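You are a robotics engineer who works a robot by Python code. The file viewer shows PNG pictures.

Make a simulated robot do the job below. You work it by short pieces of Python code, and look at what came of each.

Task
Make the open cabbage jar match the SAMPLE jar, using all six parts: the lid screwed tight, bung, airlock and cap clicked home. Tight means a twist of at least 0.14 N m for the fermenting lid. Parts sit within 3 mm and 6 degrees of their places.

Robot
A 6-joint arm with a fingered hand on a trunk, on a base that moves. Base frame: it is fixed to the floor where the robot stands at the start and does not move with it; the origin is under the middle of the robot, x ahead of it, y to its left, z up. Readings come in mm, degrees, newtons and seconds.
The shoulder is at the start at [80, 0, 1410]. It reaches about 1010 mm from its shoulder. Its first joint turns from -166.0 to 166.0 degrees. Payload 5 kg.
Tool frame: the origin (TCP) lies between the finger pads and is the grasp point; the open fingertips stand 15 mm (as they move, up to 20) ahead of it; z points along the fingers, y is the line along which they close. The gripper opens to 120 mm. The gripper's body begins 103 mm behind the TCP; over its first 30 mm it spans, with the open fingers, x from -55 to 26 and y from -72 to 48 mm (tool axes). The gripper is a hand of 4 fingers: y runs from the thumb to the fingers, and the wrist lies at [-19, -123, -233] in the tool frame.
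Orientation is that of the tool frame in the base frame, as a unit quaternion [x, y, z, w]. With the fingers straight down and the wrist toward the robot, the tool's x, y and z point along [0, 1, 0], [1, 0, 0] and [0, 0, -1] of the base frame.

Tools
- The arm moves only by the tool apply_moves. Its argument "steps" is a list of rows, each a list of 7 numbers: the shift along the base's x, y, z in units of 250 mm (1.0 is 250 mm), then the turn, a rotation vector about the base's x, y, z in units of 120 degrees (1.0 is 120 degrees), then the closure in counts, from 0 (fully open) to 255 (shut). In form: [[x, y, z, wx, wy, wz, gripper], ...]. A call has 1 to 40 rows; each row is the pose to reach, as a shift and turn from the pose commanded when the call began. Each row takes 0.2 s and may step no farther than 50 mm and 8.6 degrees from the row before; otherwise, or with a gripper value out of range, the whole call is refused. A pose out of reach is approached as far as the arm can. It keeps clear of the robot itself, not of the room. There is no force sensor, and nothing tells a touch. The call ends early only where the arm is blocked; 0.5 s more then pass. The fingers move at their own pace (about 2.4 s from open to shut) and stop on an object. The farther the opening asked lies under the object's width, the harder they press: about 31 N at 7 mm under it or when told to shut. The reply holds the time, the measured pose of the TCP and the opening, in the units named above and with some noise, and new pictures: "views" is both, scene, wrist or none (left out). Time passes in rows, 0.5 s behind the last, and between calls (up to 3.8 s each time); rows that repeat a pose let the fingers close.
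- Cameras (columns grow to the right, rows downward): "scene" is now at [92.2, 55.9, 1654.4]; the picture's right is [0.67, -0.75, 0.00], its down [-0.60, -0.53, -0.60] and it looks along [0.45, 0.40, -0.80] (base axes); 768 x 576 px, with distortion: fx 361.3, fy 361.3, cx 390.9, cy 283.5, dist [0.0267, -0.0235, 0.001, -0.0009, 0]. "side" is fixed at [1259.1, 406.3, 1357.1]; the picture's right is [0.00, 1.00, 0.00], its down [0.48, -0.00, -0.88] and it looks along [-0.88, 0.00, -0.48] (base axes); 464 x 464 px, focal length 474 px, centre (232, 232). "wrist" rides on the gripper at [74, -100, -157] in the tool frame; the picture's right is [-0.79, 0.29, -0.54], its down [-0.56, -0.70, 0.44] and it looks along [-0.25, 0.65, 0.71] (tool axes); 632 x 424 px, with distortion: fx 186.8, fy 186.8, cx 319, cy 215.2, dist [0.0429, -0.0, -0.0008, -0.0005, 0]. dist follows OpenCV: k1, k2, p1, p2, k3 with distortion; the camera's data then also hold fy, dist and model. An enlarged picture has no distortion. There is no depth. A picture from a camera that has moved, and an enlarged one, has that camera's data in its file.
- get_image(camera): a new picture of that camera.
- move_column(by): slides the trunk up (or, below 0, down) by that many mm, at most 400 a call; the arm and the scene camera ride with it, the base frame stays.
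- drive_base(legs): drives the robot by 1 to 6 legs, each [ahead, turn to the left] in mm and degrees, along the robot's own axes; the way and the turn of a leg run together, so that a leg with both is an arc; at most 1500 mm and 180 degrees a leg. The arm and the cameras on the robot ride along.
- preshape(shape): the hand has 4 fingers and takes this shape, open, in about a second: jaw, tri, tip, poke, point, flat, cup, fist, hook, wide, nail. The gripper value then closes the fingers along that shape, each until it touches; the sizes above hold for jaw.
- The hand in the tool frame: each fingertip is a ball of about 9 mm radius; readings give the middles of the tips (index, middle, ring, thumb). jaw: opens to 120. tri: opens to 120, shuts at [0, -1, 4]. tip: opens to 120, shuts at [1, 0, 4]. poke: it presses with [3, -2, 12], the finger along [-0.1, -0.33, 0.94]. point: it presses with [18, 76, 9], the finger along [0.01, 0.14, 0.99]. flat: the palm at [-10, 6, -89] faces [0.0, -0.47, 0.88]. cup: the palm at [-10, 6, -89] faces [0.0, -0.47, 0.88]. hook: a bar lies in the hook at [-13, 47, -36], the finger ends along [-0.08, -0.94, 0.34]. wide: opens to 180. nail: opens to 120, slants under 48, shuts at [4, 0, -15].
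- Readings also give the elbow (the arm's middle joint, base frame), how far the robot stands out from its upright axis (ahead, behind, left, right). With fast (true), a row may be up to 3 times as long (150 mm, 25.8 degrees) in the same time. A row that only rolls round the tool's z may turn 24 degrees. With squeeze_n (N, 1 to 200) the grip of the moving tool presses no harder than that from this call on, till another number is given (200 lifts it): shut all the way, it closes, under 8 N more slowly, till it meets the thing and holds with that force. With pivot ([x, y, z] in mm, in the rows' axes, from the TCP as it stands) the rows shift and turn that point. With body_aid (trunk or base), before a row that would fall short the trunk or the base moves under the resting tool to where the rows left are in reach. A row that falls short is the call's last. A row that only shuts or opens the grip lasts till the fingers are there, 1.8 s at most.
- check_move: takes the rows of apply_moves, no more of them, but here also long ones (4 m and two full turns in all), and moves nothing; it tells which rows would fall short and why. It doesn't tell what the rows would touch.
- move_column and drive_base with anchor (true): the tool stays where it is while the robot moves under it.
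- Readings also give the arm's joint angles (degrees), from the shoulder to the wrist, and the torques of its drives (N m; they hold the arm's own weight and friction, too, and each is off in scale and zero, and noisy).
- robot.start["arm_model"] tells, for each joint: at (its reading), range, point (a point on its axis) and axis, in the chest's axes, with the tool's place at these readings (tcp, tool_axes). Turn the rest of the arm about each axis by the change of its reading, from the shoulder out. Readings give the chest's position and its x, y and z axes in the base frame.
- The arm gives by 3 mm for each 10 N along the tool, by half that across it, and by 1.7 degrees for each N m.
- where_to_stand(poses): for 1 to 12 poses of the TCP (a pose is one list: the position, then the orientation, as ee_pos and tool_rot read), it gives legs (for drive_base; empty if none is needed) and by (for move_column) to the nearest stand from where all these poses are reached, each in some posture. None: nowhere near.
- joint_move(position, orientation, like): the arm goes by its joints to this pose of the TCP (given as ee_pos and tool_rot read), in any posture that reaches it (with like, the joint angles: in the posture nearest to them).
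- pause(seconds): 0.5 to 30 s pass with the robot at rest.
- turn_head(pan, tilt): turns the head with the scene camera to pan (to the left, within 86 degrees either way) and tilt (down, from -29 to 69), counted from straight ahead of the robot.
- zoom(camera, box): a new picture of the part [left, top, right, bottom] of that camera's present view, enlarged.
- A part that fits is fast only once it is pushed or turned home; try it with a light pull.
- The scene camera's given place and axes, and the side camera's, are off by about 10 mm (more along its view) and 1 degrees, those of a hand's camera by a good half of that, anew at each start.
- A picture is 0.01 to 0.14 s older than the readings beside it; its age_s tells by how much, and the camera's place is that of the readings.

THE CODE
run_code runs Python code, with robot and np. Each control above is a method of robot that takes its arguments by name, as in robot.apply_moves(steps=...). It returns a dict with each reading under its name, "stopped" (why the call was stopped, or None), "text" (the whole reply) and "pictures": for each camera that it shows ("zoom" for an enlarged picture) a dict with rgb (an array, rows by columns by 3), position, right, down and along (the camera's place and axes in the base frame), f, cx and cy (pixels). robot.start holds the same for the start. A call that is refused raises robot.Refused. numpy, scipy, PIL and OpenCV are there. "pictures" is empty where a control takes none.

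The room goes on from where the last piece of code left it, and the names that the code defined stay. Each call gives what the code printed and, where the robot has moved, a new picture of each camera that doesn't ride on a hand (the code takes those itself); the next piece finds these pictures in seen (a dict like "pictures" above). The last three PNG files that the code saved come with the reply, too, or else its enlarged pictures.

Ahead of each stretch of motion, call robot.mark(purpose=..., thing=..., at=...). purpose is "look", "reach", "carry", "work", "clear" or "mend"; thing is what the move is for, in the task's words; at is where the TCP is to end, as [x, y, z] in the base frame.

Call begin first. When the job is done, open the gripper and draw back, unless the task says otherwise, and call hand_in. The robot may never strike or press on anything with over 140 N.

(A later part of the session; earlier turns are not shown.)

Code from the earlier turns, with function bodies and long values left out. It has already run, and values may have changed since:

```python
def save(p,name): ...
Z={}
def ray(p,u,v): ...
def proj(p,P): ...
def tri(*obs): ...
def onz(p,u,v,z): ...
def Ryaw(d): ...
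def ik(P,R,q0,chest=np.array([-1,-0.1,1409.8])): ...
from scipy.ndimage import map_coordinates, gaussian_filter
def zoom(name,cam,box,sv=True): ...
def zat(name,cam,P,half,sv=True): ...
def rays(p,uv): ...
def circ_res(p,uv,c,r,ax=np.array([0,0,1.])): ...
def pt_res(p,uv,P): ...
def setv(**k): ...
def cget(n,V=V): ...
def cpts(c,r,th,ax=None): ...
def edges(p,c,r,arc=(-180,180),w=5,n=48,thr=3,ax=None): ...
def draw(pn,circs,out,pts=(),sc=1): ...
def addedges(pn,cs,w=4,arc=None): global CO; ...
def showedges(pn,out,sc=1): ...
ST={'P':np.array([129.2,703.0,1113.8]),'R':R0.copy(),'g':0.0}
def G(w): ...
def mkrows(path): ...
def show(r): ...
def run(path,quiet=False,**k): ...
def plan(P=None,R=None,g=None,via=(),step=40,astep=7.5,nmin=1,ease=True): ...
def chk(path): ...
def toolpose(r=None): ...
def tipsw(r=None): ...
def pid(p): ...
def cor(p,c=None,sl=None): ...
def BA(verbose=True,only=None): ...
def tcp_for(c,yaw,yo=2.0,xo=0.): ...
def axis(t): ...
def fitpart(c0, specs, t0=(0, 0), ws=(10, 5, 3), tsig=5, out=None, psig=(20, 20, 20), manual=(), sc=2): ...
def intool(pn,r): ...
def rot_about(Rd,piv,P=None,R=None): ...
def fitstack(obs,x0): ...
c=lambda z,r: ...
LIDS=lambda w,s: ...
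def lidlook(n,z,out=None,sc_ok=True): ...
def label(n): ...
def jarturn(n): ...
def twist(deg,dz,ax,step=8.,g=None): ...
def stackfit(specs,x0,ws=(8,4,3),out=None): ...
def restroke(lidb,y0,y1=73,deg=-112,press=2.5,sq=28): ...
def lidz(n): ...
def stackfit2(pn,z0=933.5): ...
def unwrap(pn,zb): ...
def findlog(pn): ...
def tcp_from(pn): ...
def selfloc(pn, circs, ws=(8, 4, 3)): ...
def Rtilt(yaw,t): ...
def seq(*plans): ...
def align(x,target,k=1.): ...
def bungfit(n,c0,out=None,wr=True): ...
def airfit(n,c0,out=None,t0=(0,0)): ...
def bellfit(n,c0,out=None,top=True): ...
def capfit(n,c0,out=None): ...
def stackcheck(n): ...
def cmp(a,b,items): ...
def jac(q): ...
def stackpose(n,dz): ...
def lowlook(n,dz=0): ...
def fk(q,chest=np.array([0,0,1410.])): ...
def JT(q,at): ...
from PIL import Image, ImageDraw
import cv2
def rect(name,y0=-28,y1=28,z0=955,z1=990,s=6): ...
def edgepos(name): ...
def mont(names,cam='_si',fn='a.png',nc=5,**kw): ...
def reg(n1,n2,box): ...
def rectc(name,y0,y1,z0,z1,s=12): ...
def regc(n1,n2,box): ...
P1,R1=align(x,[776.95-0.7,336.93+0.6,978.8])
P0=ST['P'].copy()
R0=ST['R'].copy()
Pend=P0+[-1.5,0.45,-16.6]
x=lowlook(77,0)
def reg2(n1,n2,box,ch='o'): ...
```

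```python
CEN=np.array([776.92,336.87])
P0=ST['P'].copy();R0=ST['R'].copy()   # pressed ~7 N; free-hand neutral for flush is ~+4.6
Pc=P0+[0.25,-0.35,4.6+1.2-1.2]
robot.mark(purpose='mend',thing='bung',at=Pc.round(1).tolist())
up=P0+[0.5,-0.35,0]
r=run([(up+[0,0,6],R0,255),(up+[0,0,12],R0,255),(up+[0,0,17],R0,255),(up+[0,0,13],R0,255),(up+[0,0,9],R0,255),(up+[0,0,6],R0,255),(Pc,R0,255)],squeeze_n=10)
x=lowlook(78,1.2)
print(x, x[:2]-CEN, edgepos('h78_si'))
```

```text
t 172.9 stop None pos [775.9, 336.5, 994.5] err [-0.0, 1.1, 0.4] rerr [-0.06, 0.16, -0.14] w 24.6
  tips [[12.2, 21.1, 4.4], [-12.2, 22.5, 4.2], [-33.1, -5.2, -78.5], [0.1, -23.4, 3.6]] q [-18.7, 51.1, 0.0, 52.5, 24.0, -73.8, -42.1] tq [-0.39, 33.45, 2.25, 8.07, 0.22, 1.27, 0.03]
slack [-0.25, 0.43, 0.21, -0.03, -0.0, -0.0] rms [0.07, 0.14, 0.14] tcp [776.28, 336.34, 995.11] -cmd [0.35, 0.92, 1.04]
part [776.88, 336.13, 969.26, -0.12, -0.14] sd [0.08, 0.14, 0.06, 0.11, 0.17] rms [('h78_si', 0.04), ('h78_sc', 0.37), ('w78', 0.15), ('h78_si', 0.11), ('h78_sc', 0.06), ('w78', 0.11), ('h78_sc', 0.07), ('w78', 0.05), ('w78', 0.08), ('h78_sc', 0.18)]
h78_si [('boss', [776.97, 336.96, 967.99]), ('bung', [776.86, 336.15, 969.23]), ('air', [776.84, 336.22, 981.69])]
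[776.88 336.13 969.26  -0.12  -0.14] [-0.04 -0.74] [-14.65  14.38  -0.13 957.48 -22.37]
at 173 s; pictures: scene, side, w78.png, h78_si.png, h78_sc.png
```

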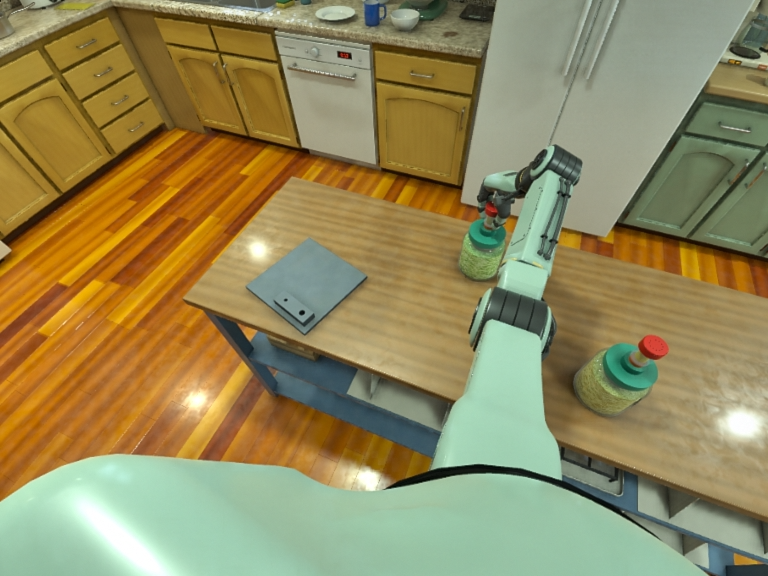

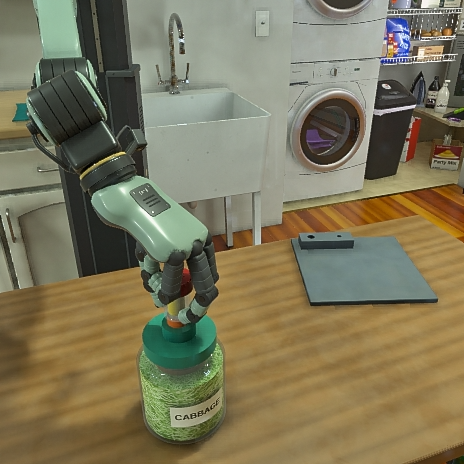

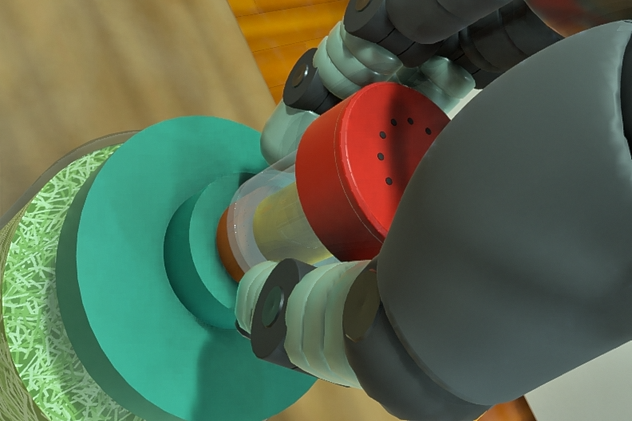

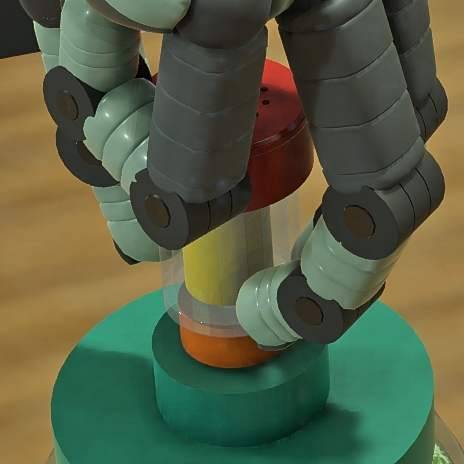

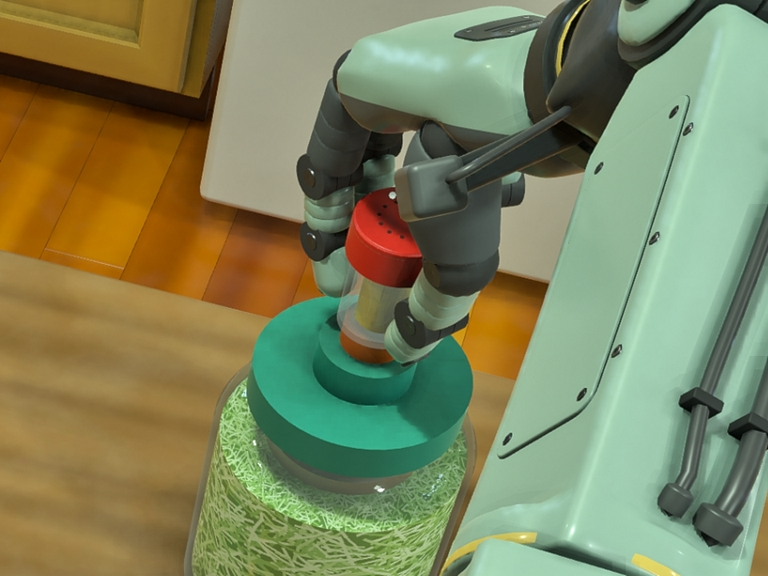

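```python
Pc=ST['P']+[-0.1,0.55,-0.8]
robot.mark(purpose='mend',thing='bung',at=Pc.round(1).tolist())
r=run([(Pc,R0,255)])
x=lowlook(79,1.0)
print(x, x[:2]-CEN, edgepos('h79_si'))
```

```text
t 173.4 stop None pos [775.7, 336.8, 994.0] err [-0.1, 0.8, 0.7] rerr [0.05, 0.13, -0.17] w 25.0
  tips [[12.2, 21.1, 4.4], [-12.2, 22.5, 4.2], [-33.1, -5.2, -78.5], [0.1, -23.4, 3.6]] q [-18.8, 51.0, 0.0, 52.4, 24.0, -73.6, -42.2] tq [-0.89, 33.24, 2.26, 7.18, -0.02, 1.08, 0.02]
slack [0.02, -0.43, 0.91, 0.06, 0.02, -0.02] rms [0.05, 0.07, 0.06] tcp [776.21, 336.43, 994.66] -cmd [0.38, 0.47, 1.39]
part [776.87, 336.17, 969.13, -0.36, -0.05] sd [0.08, 0.14, 0.06, 0.11, 0.17] rms [('h79_si', 0.05), ('h79_sc', 0.22), ('w79', 0.06), ('h79_si', 0.12), ('h79_sc', 0.06), ('w79', 0.08), ('h79_sc', 0.12), ('w79', 0.04), ('w79', 0.16), ('h79_sc', 0.15)]
h79_si [('boss', [776.95, 336.95, 967.97]), ('bung', [776.78, 336.14, 969.13]), ('air', [776.7, 336.29, 981.57])]
[776.87 336.17 969.13  -0.36  -0.05] [-0.05 -0.7 ] [-14.65  14.44  -0.1  957.43 -22.37]
at 173 s; pictures: scene, side, w79.png, h79_si.png, h79_sc.png
```

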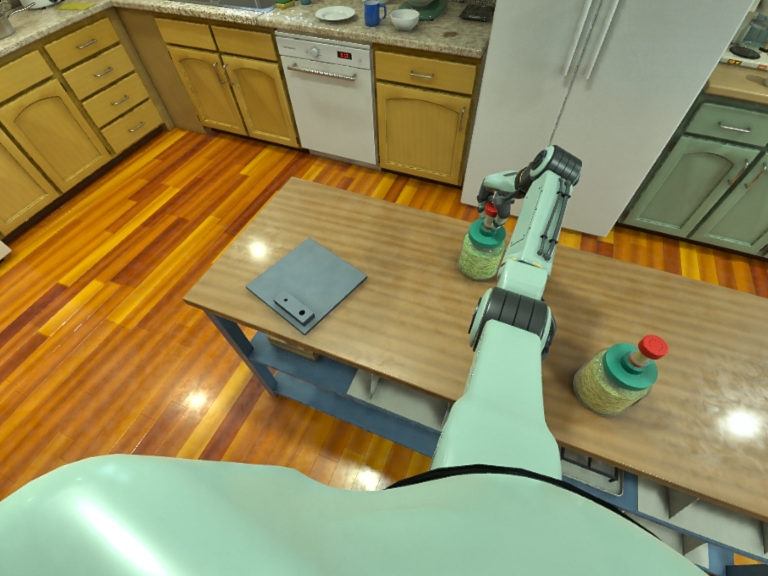

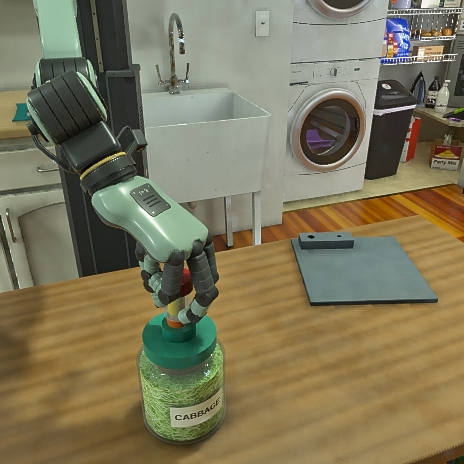

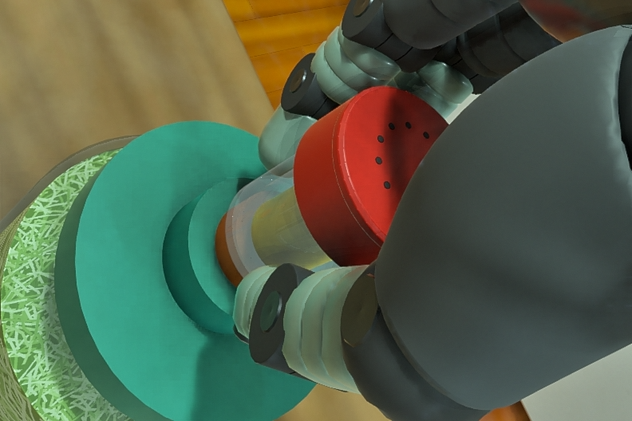

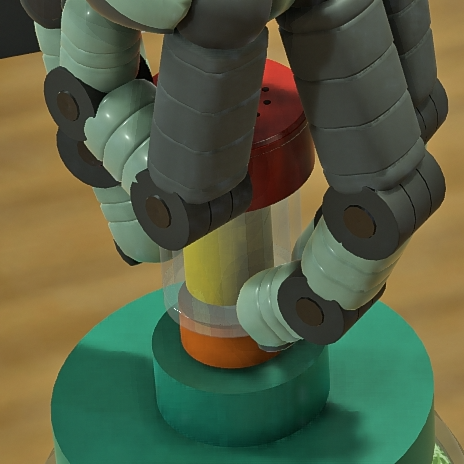

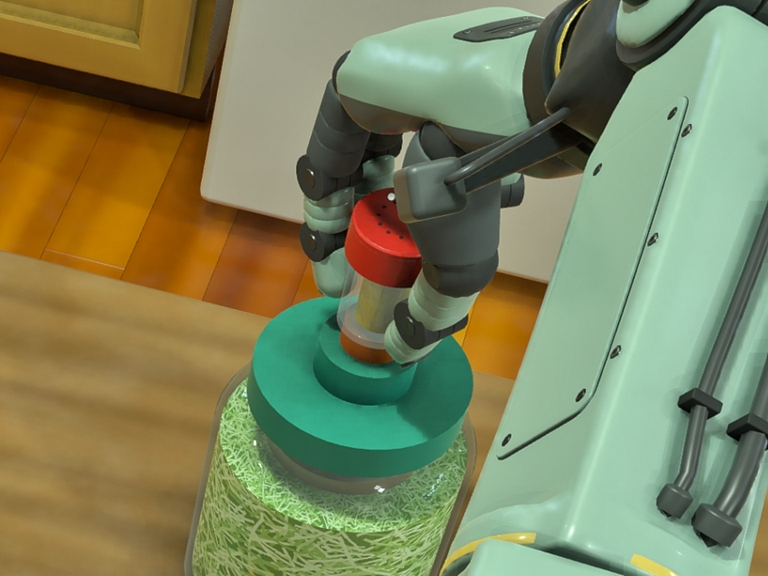

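```python
Pc=ST['P']+[0.1,0.7,0]
robot.mark(purpose='mend',thing='bung',at=Pc.round(1).tolist())
r=run([(Pc,R0,255)])
x=lowlook(80,1.0)
print(x, x[:2]-CEN, edgepos('h80_si'))
```

```text
t 174.0 stop None pos [775.6, 336.5, 996.2] err [-0.3, -0.2, 2.9] rerr [0.02, 0.02, -0.14] w 25.0
  tips [[12.2, 21.1, 4.4], [-12.1, 20.6, 4.0], [-33.1, -5.2, -78.5], [0.1, -23.4, 3.6]] q [-18.9, 51.0, 0.0, 52.5, 23.9, -73.6, -42.1] tq [-1.5, 32.11, 2.03, 7.43, 0.21, 1.07, 0.19]
slack [-0.11, -0.43, 0.62, 0.06, 0.0, -0.01] rms [0.05, 0.07, 0.06] tcp [776.09, 337.02, 994.28] -cmd [0.16, 0.35, 1.01]
part [776.9, 336.32, 969.01, -0.83, 0.67] sd [0.08, 0.14, 0.06, 0.11, 0.18] rms [('h80_si', 0.04), ('h80_sc', 0.16), ('w80', 0.05), ('h80_si', 0.11), ('h80_sc', 0.06), ('w80', 0.05), ('h80_sc', 0.15), ('w80', 0.05), ('w80', 0.23), ('h80_sc', 0.2)]
h80_si [('boss', [776.98, 336.97, 967.99]), ('bung', [776.75, 336.37, 969.06]), ('air', [776.48, 336.65, 981.47])]
[776.9  336.32 969.01  -0.83   0.67] [-0.02 -0.55] [-14.52  14.93   0.2  957.4  -22.34]
at 174 s; pictures: scene, side, w80.png, h80_si.png, h80_sc.png
```

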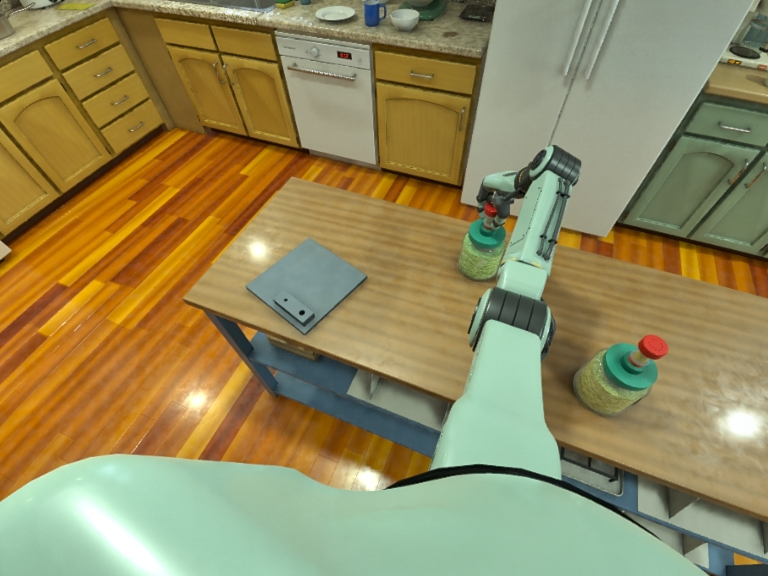

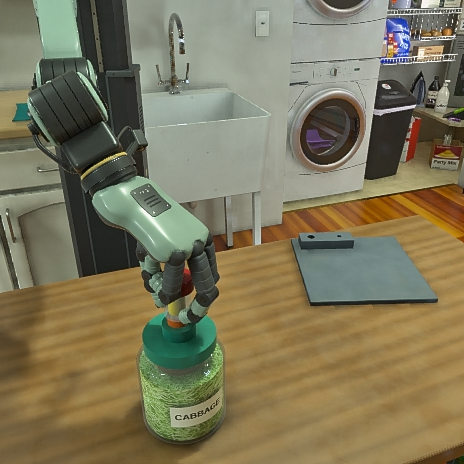

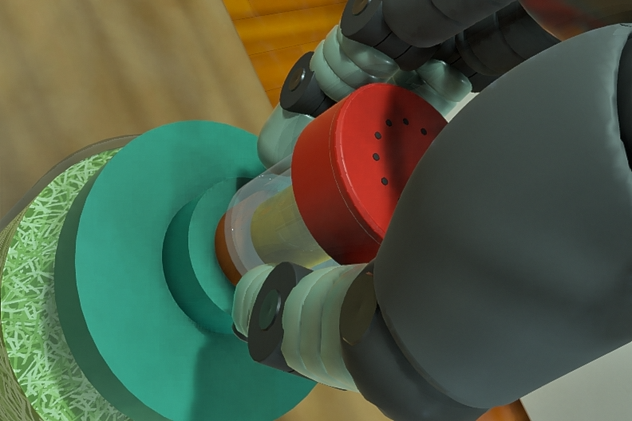

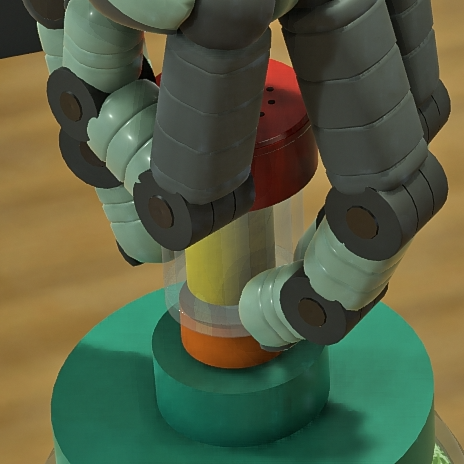

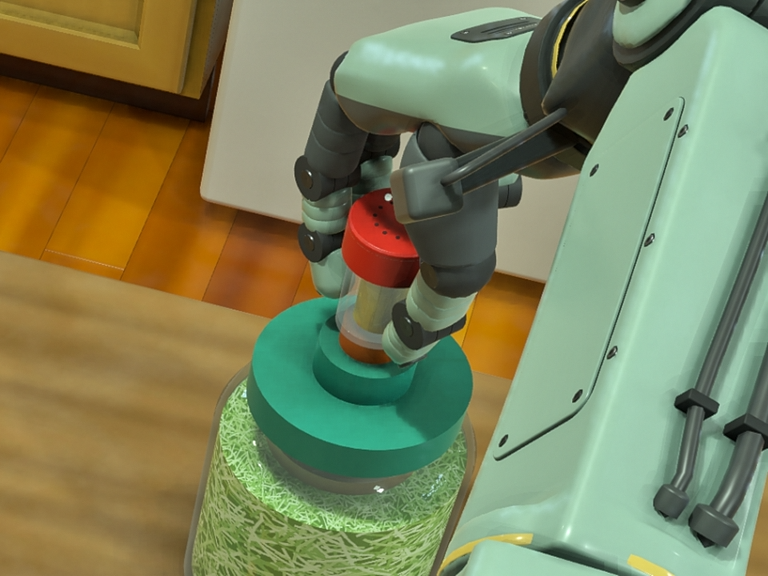

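```python
P1,R1=align(x,[CEN[0],CEN[1],x[2]])
print(P1-ST['P'])
robot.mark(purpose='mend',thing='bung',at=P1.round(1).tolist())
r=run([(P1+[0,0,2.5],R1,255),(P1+[0,0,2.5],R1,255),(P1+[0,0,0.5],R1,255)])
x=lowlook(81,1.0)
print(x, x[:2]-CEN, edgepos('h81_si'))
```

```text
[0.37 0.27 0.01]
t 174.8 stop None pos [777.1, 336.5, 993.4] err [0.8, -0.4, -0.4] rerr [0.08, -0.3, -0.27] w 25.0
  tips [[12.2, 21.1, 4.4], [-12.1, 20.6, 4.0], [-33.1, -5.2, -78.5], [0.1, -23.4, 3.6]] q [-18.6, 51.5, 0.0, 51.4, 24.9, -73.3, -42.3] tq [-1.79, 32.77, 2.32, 7.36, 0.44, 1.32, 0.17]
slack [0.58, -0.43, 0.7, 0.04, 0.03, -0.02] rms [0.06, 0.13, 0.06] tcp [776.64, 337.27, 994.83] -cmd [0.34, 0.34, 1.05]
part [777.32, 336.88, 969.12, -0.17, 0.05] sd [0.08, 0.15, 0.06, 0.12, 0.17] rms [('h81_si', 0.07), ('h81_sc', 0.4), ('w81', 0.13), ('h81_si', 0.11), ('h81_sc', 0.08), ('w81', 0.13), ('h81_sc', 0.12), ('w81', 0.05), ('w81', 0.1), ('h81_sc', 0.12)]
h81_si [('boss', [776.96, 336.98, 967.97]), ('bung', [777.33, 336.92, 969.11]), ('air', [777.31, 337.11, 981.56])]
[777.32 336.88 969.12  -0.17   0.05] [0.4  0.01] [-14.08  14.49   0.2  956.99 -22.35]
at 175 s; pictures: scene, side, w81.png, h81_si.png, h81_sc.png
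```

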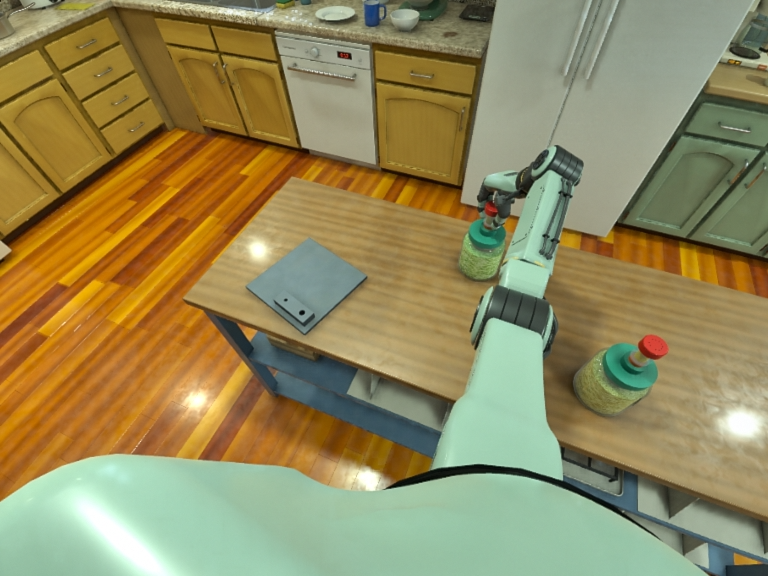

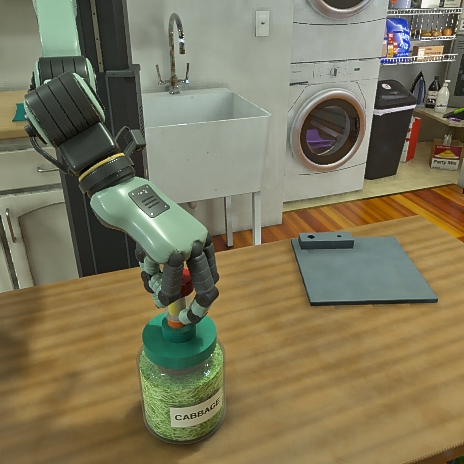

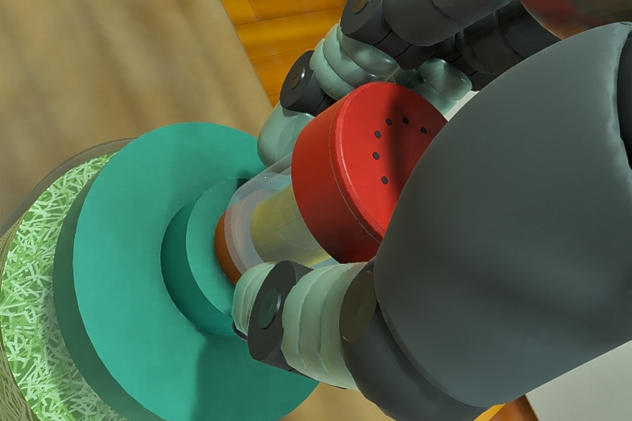

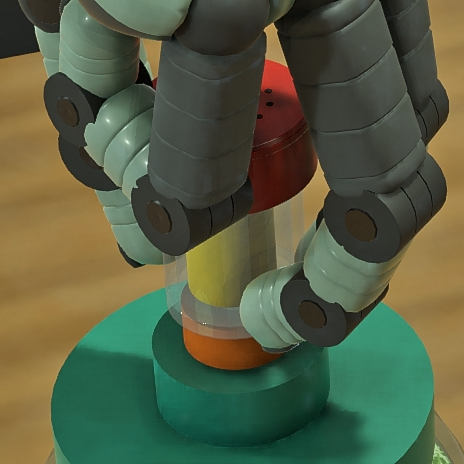

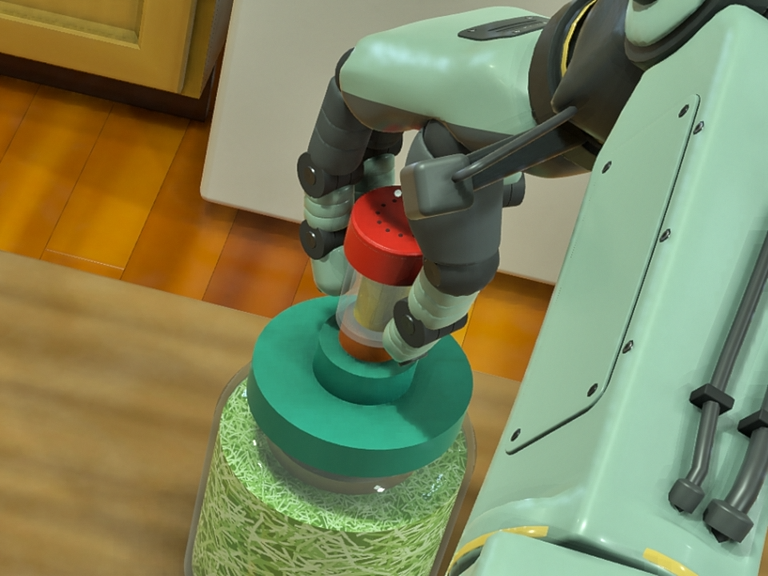

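```python
R1=ST['R'].copy()
Pc=ST['P']+[-0.55,-0.1,-0.9]
robot.mark(purpose='mend',thing='bung',at=Pc.round(1).tolist())
r=run([(Pc,R1,255)])
x=lowlook(82,1.0)
print(x, x[:2]-CEN, edgepos('h82_si'))
```

```text
t 175.3 stop None pos [776.7, 336.9, 993.2] err [0.9, 0.1, 0.3] rerr [0.08, -0.3, -0.27] w 25.0
  tips [[12.5, 20.2, 4.7], [-12.1, 20.6, 4.0], [-33.1, -5.2, -78.5], [0.1, -23.4, 3.6]] q [-18.6, 51.4, 0.0, 51.5, 24.9, -73.3, -42.2] tq [-2.16, 32.66, 2.26, 7.36, 0.53, 1.18, 0.17]
slack [0.59, -0.47, 0.74, 0.04, 0.03, -0.02] rms [0.05, 0.15, 0.06] tcp [776.33, 337.7, 994.68] -cmd [0.57, 0.87, 1.8]
part [777.4, 336.98, 969.09, -0.88, 0.71] sd [0.08, 0.14, 0.06, 0.12, 0.17] rms [('h82_si', 0.07), ('h82_sc', 0.35), ('w82', 0.02), ('h82_si', 0.1), ('h82_sc', 0.09), ('w82', 0.05), ('h82_sc', 0.14), ('w82', 0.08), ('w82', 0.12), ('h82_sc', 0.13)]
h82_si [('boss', [777.01, 336.97, 968.01]), ('bung', [777.25, 337.06, 969.13]), ('air', [777.0, 337.31, 981.56])]
[777.4  336.98 969.09  -0.88   0.71] [0.48 0.11] [-13.95  15.03   0.54 957.1  -22.35]
at 175 s; pictures: scene, side, w82.png, h82_si.png, h82_sc.png
```

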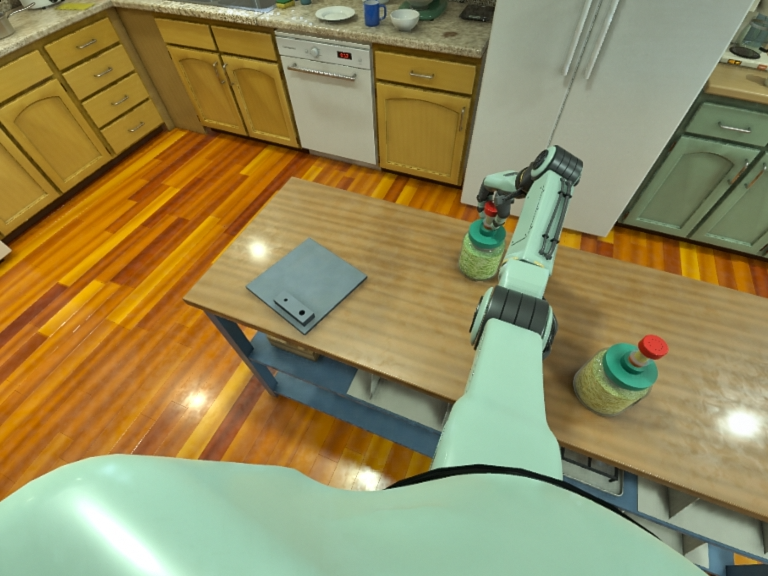

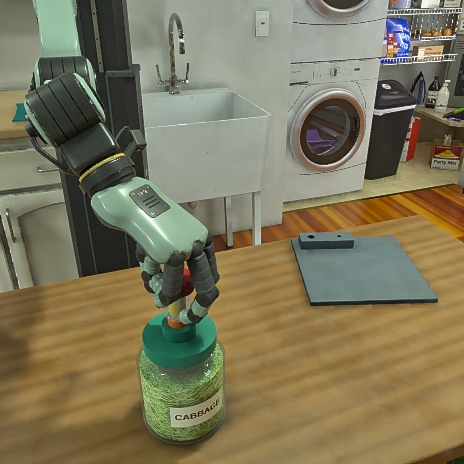

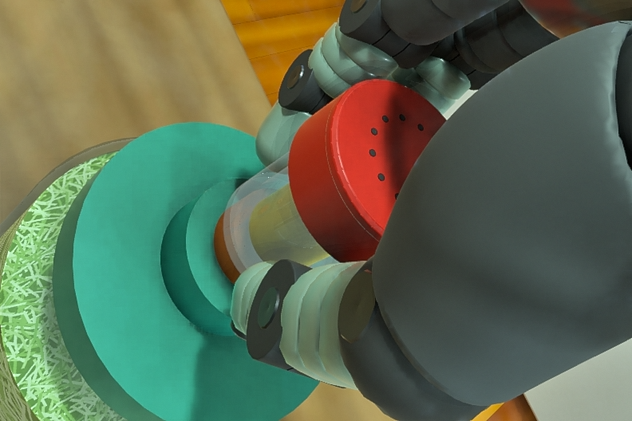

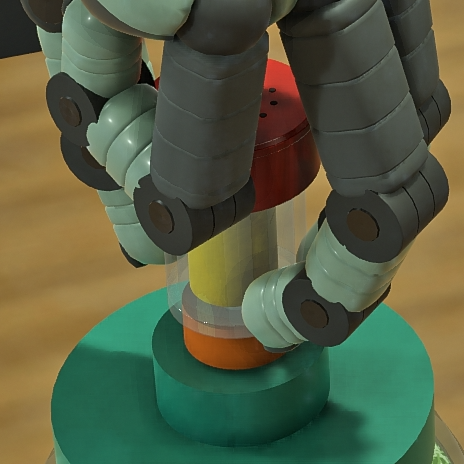

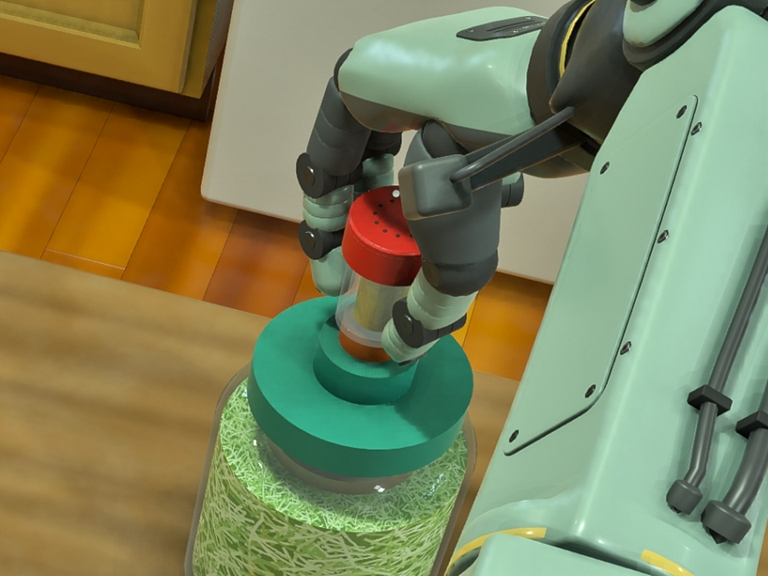

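```python
Pc=ST['P']+[0.15,-0.1,0.9]
robot.mark(purpose='mend',thing='bung',at=Pc.round(1).tolist())
r=run([(Pc+[0,0,2.8],R1,255),(Pc+[0,0,2.8],R1,255),(Pc,R1,255)])
x=lowlook(83,1.0)
print(x, x[:2]-CEN, edgepos('h83_si'))
```

```text
t 176.1 stop None pos [775.5, 336.7, 995.1] err [-0.4, -0.0, 1.3] rerr [0.08, -0.3, -0.27] w 24.8
  tips [[12.5, 20.2, 4.7], [-12.1, 20.6, 4.0], [-33.1, -5.2, -78.5], [0.1, -23.4, 3.6]] q [-18.6, 51.3, 0.0, 51.7, 24.9, -73.5, -42.2] tq [-1.36, 33.92, 2.37, 7.14, 0.45, 1.27, 0.11]
slack [0.17, 0.28, 0.19, -0.02, 0.04, -0.01] rms [0.12, 0.14, 0.06] tcp [776.16, 337.57, 994.52] -cmd [0.25, 0.84, 0.74]
part [776.78, 337.02, 969.1, -0.3, 0.2] sd [0.08, 0.14, 0.06, 0.11, 0.17] rms [('h83_si', 0.06), ('h83_sc', 0.28), ('w83', 0.06), ('h83_si', 0.13), ('h83_sc', 0.03), ('w83', 0.07), ('h83_sc', 0.1), ('w83', 0.05), ('w83', 0.11), ('h83_sc', 0.14)]
h83_si [('boss', [776.99, 336.97, 967.98]), ('bung', [776.71, 337.06, 969.09]), ('air', [776.64, 337.23, 981.55])]
[776.78 337.02 969.1   -0.3    0.2 ] [-0.14  0.15] [-13.76  15.14   0.69 957.47 -22.34]
at 176 s; pictures: scene, side, w83.png, h83_si.png, h83_sc.png
```

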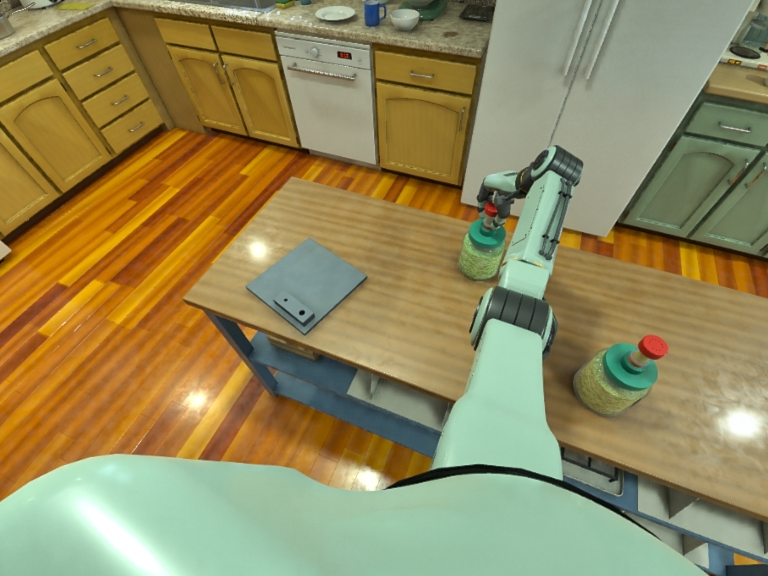

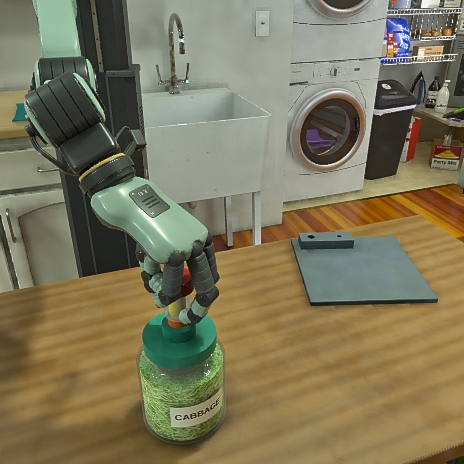

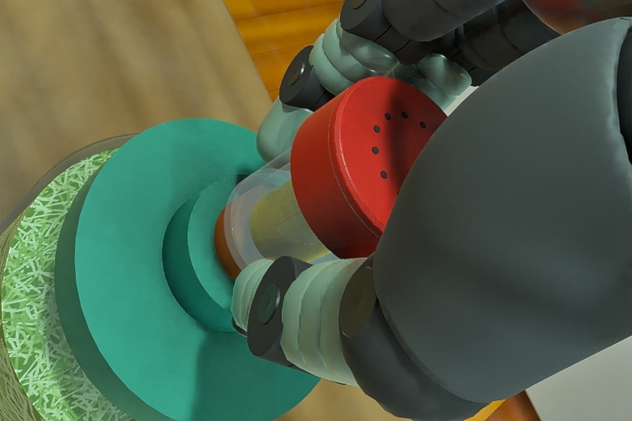

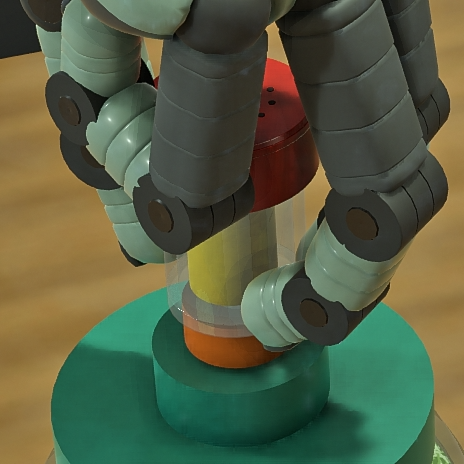

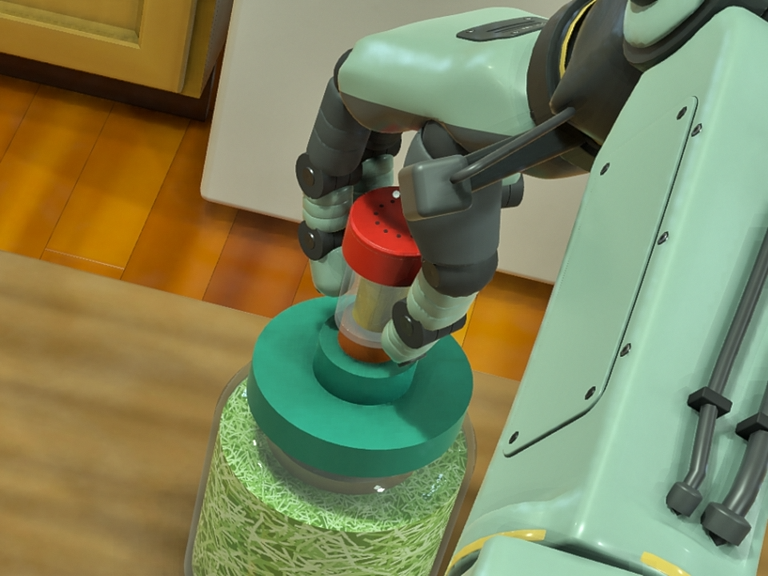

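```python
Pc=ST['P']+[-0.1,-0.3,-3.2]
robot.mark(purpose='mend',thing='bung',at=Pc.round(1).tolist())
r=run([(Pc+[0.05,0.0,1.5],R1,255),(Pc,R1,255)])
x=lowlook(84,0.1)
print(x, x[:2]-CEN, edgepos('h84_si'))
```

```text
t 176.7 stop None pos [776.5, 336.9, 995.0] err [0.7, 0.5, 4.4] rerr [0.08, -0.3, -0.27] w 25.2
  tips [[12.5, 20.2, 4.7], [-12.1, 20.6, 4.0], [-33.1, -5.2, -78.5], [0.1, -23.4, 3.6]] q [-18.6, 51.3, 0.0, 51.4, 25.0, -73.1, -42.3] tq [-1.21, 31.79, 2.18, 6.18, 0.29, 1.18, 0.06]
slack [-0.97, -0.37, 0.97, 0.05, -0.04, -0.01] rms [0.06, 0.12, 0.14] tcp [776.44, 337.63, 993.18] -cmd [0.64, 1.2, 2.59]
part [777.08, 337.18, 968.01, -0.04, -0.08] sd [0.08, 0.14, 0.06, 0.11, 0.17] rms [('h84_si', 0.04), ('h84_sc', 0.09), ('w84', 0.01), ('h84_si', 0.08), ('h84_sc', 0.05), ('w84', 0.04), ('h84_sc', 0.13), ('w84', 0.06), ('w84', 0.11), ('h84_sc', 0.15)]
h84_si [('boss', [776.99, 336.97, 967.98]), ('bung', [777.16, 337.21, 968.07]), ('air', [777.06, 337.28, 980.39])]
[777.08 337.18 968.01  -0.04  -0.08] [0.16 0.31] [-13.97  13.84  -0.07 956.25 -22.34]
at 177 s; pictures: scene, side, w84.png, h84_si.png, h84_sc.png
```

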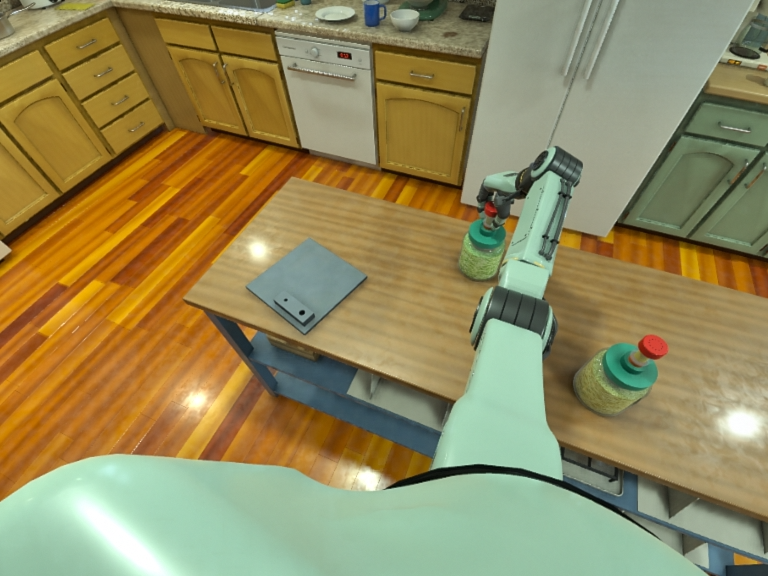

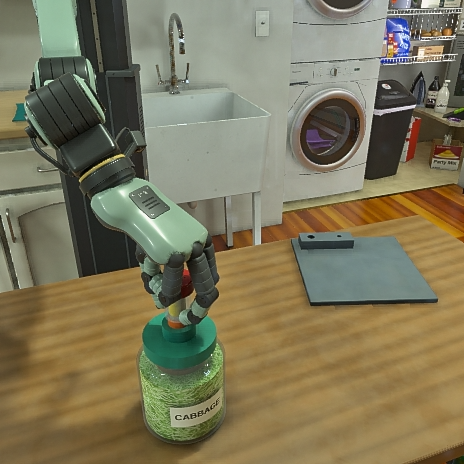

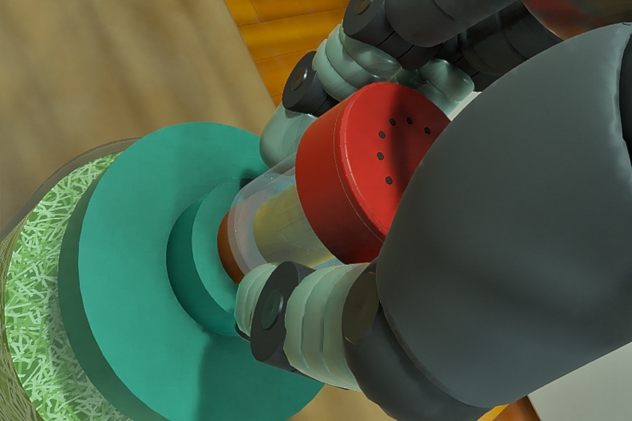

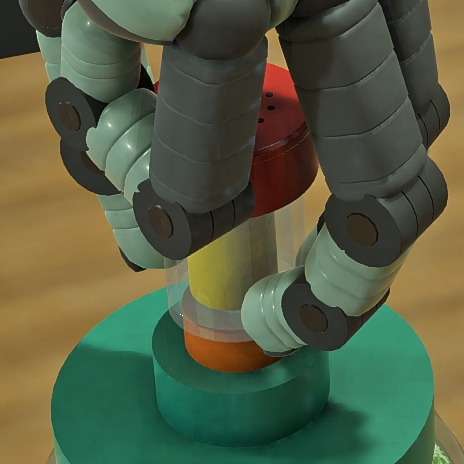

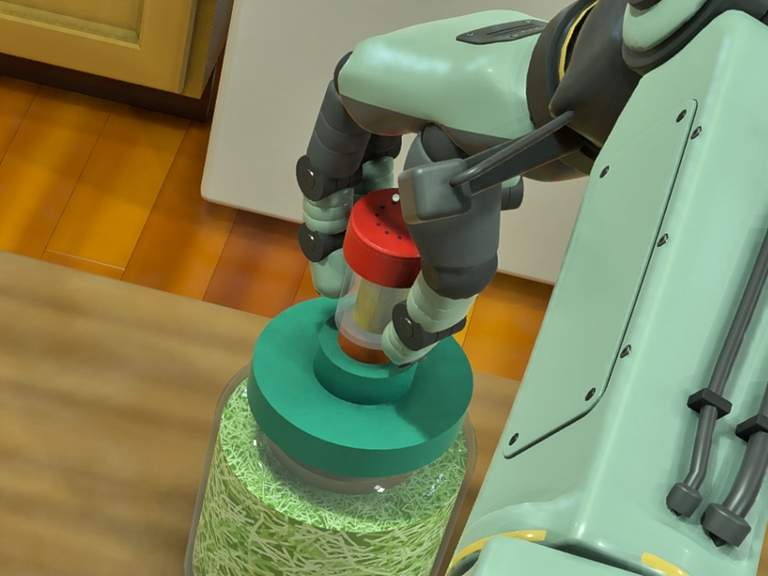

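```python
P0=ST['P'].copy()
ZN=P0[2]+3.7   # commanded z at which the collar just lies flush
Pu=np.r_[P0[:2]+[0.35,-0.1],ZN+16]
robot.mark(purpose='mend',thing='bung',at=Pu.round(1).tolist())
r=run([(np.r_[Pu[:2],ZN+2],R1,255),(np.r_[Pu[:2],ZN+9],R1,255),(Pu,R1,255),(Pu,R1,255)],squeeze_n=26)
x=lowlook(85,16)
print(x, x[:2]-CEN)
```

```text
t 177.8 stop None pos [776.5, 337.7, 1009.3] err [0.3, 1.4, -1.0] rerr [0.11, -0.19, -0.27] w 22.6
  tips [[12.5, 20.2, 4.7], [-12.1, 20.6, 4.0], [-33.1, -5.2, -78.5], [0.0, -23.9, 3.7]] q [-18.6, 51.8, 0.0, 53.4, 24.6, -75.5, -41.2] tq [-1.52, 36.46, 2.47, 8.3, 0.74, 1.37, 0.16]
slack [-0.18, -0.17, 1.78, 0.02, 0.01, -0.03] rms [0.05, 0.13, 0.15] tcp [776.86, 337.4, 1009.64] -cmd [0.7, 1.07, -0.65]
part [777.88, 337.03, 983.82, -0.54, -0.61] sd [0.08, 0.14, 0.06, 0.11, 0.18] rms [('h85_si', 0.12), ('h85_sc', 0.2), ('w85', 0.07), ('h85_si', 0.19), ('h85_sc', 0.15), ('w85', 0.18), ('h85_sc', 0.14), ('w85', 0.04), ('w85', 0.15), ('h85_sc', 0.22)]
h85_si [('boss', [776.97, 336.96, 968.0]), ('bung', [777.73, 337.0, 983.8]), ('air', [777.57, 336.81, 996.27])]
[777.88 337.03 983.82  -0.54  -0.61] [0.96 0.16]
at 178 s; pictures: scene, side, w85.png, h85_si.png, h85_sc.png
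```

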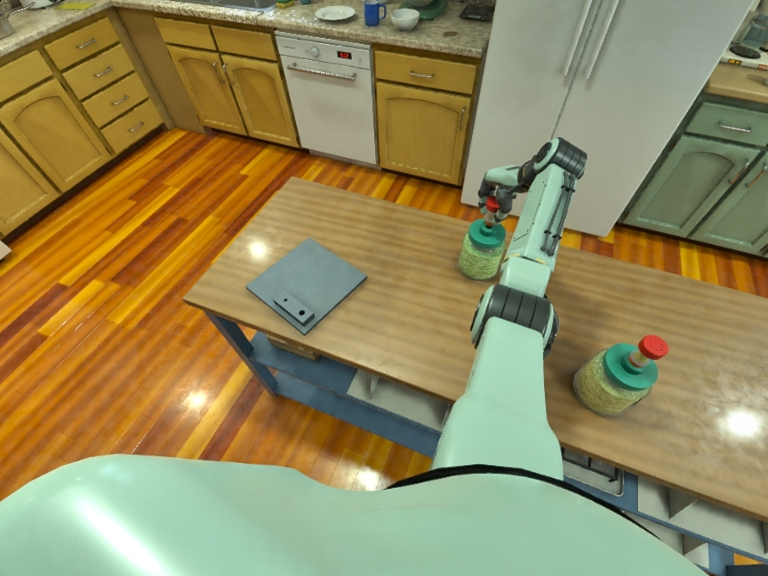

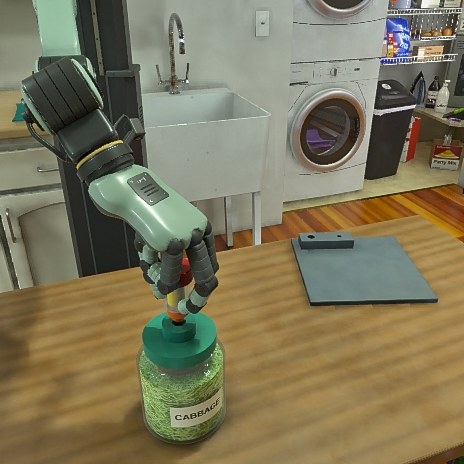

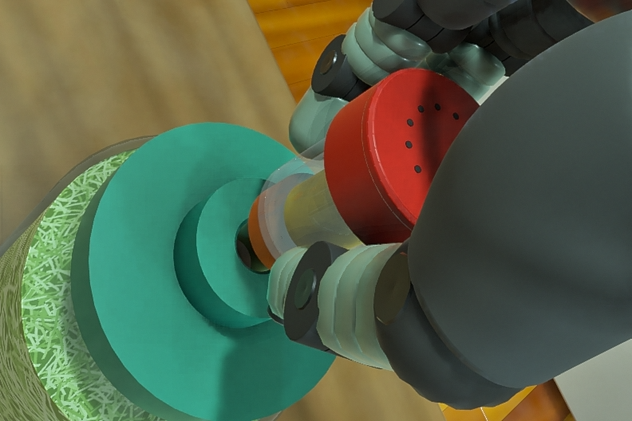

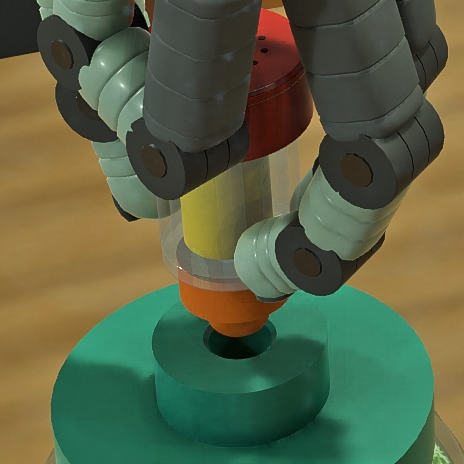

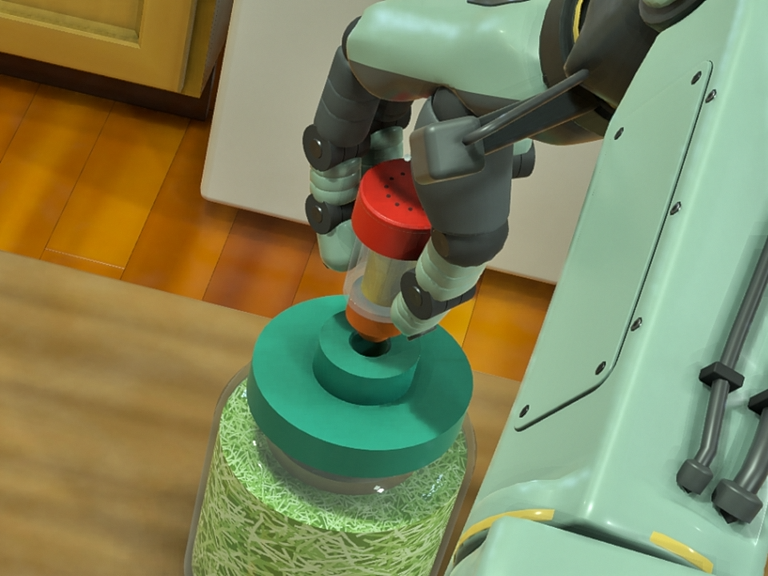

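```python
P1,R1=align(x,[CEN[0],CEN[1],x[2]])
ZN=P1[2]-(x[2]-968.05)
Pe=np.r_[P1[:2]+[-0.8,-0.3],ZN-5]
robot.mark(purpose='mend',thing='bung',at=Pe.round(1).tolist())
r=run([(P1,R1,255),(P1,R1,255),(np.r_[P1[:2]+[-1.5,-0.5],ZN-26],R1,255),(Pe,R1,255),(Pe,R1,255)])
x=lowlook(86,0.1)
print(x, x[:2]-CEN, edgepos('h86_si'))
```

```text
t 179.1 stop None pos [774.9, 337.6, 993.4] err [0.3, 1.4, 3.9] rerr [0.23, -0.36, -0.27] w 22.8
  tips [[11.2, 18.8, 5.0], [-11.9, 19.7, 4.4], [-33.1, -5.2, -78.5], [-0.7, -24.5, 2.6]] q [-18.8, 51.9, 0.0, 50.5, 24.5, -73.4, -42.0] tq [-1.91, 30.2, 2.13, 5.56, 0.21, 0.25, 0.05]
slack [-0.1, 0.35, 0.85, -0.04, -0.0, -0.02] rms [0.05, 0.14, 0.06] tcp [775.09, 337.62, 992.96] -cmd [0.45, 1.46, 3.43]
part [776.43, 336.88, 968.07, -0.34, 0.05] sd [0.08, 0.14, 0.06, 0.11, 0.17] rms [('h86_si', 0.03), ('h86_sc', 0.09), ('w86', 0.03), ('h86_si', 0.07), ('h86_sc', 0.06), ('w86', 0.06), ('h86_sc', 0.13), ('w86', 0.04), ('w86', 0.09), ('h86_sc', 0.26)]
h86_si [('boss', [776.95, 336.95, 968.0]), ('bung', [776.42, 336.91, 968.13]), ('air', [776.25, 337.0, 980.45])]
[776.43 336.88 968.07  -0.34   0.05] [-0.49  0.01] [-14.07  13.13  -0.47 956.87 -22.34]
at 179 s; pictures: scene, side, w86.png, h86_si.png, h86_sc.png
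```

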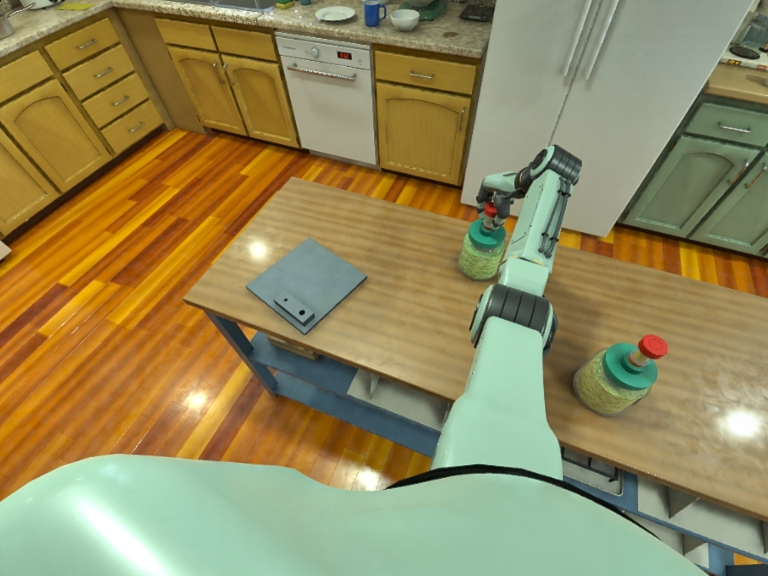

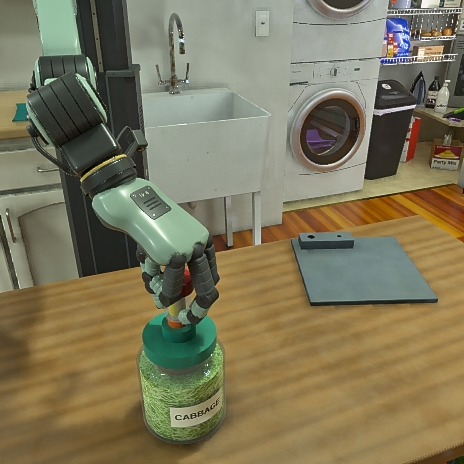

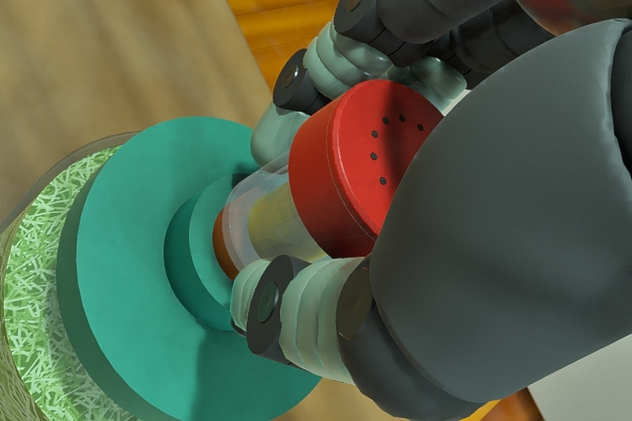

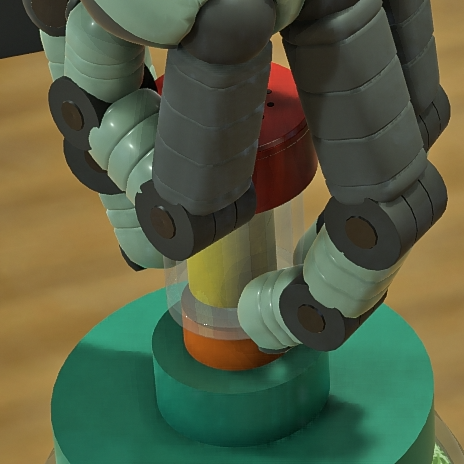

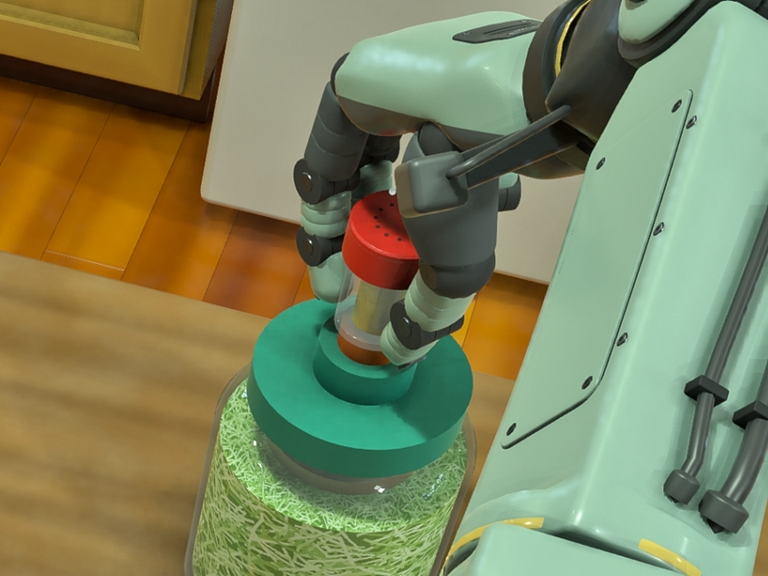

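```python
print(mont(['h41','h47','k49','k55','k58','k61','h66','h73','h77','h84','h85','h86'],nc=6,y0=-24,y1=24,z0=950,z1=1012,s=6))
zat('smp_sc','scene',np.array([649,-91,995.]),50,False)
Image.fromarray(Z['smp_sc']['rgb']).save('b.png')
print([k for k in Z.keys() if k.startswith('s')])
```

```text
(744, 1728, 3)
['smp2', 'smp_sc']
at 179 s; pictures: a.png, b.png
```

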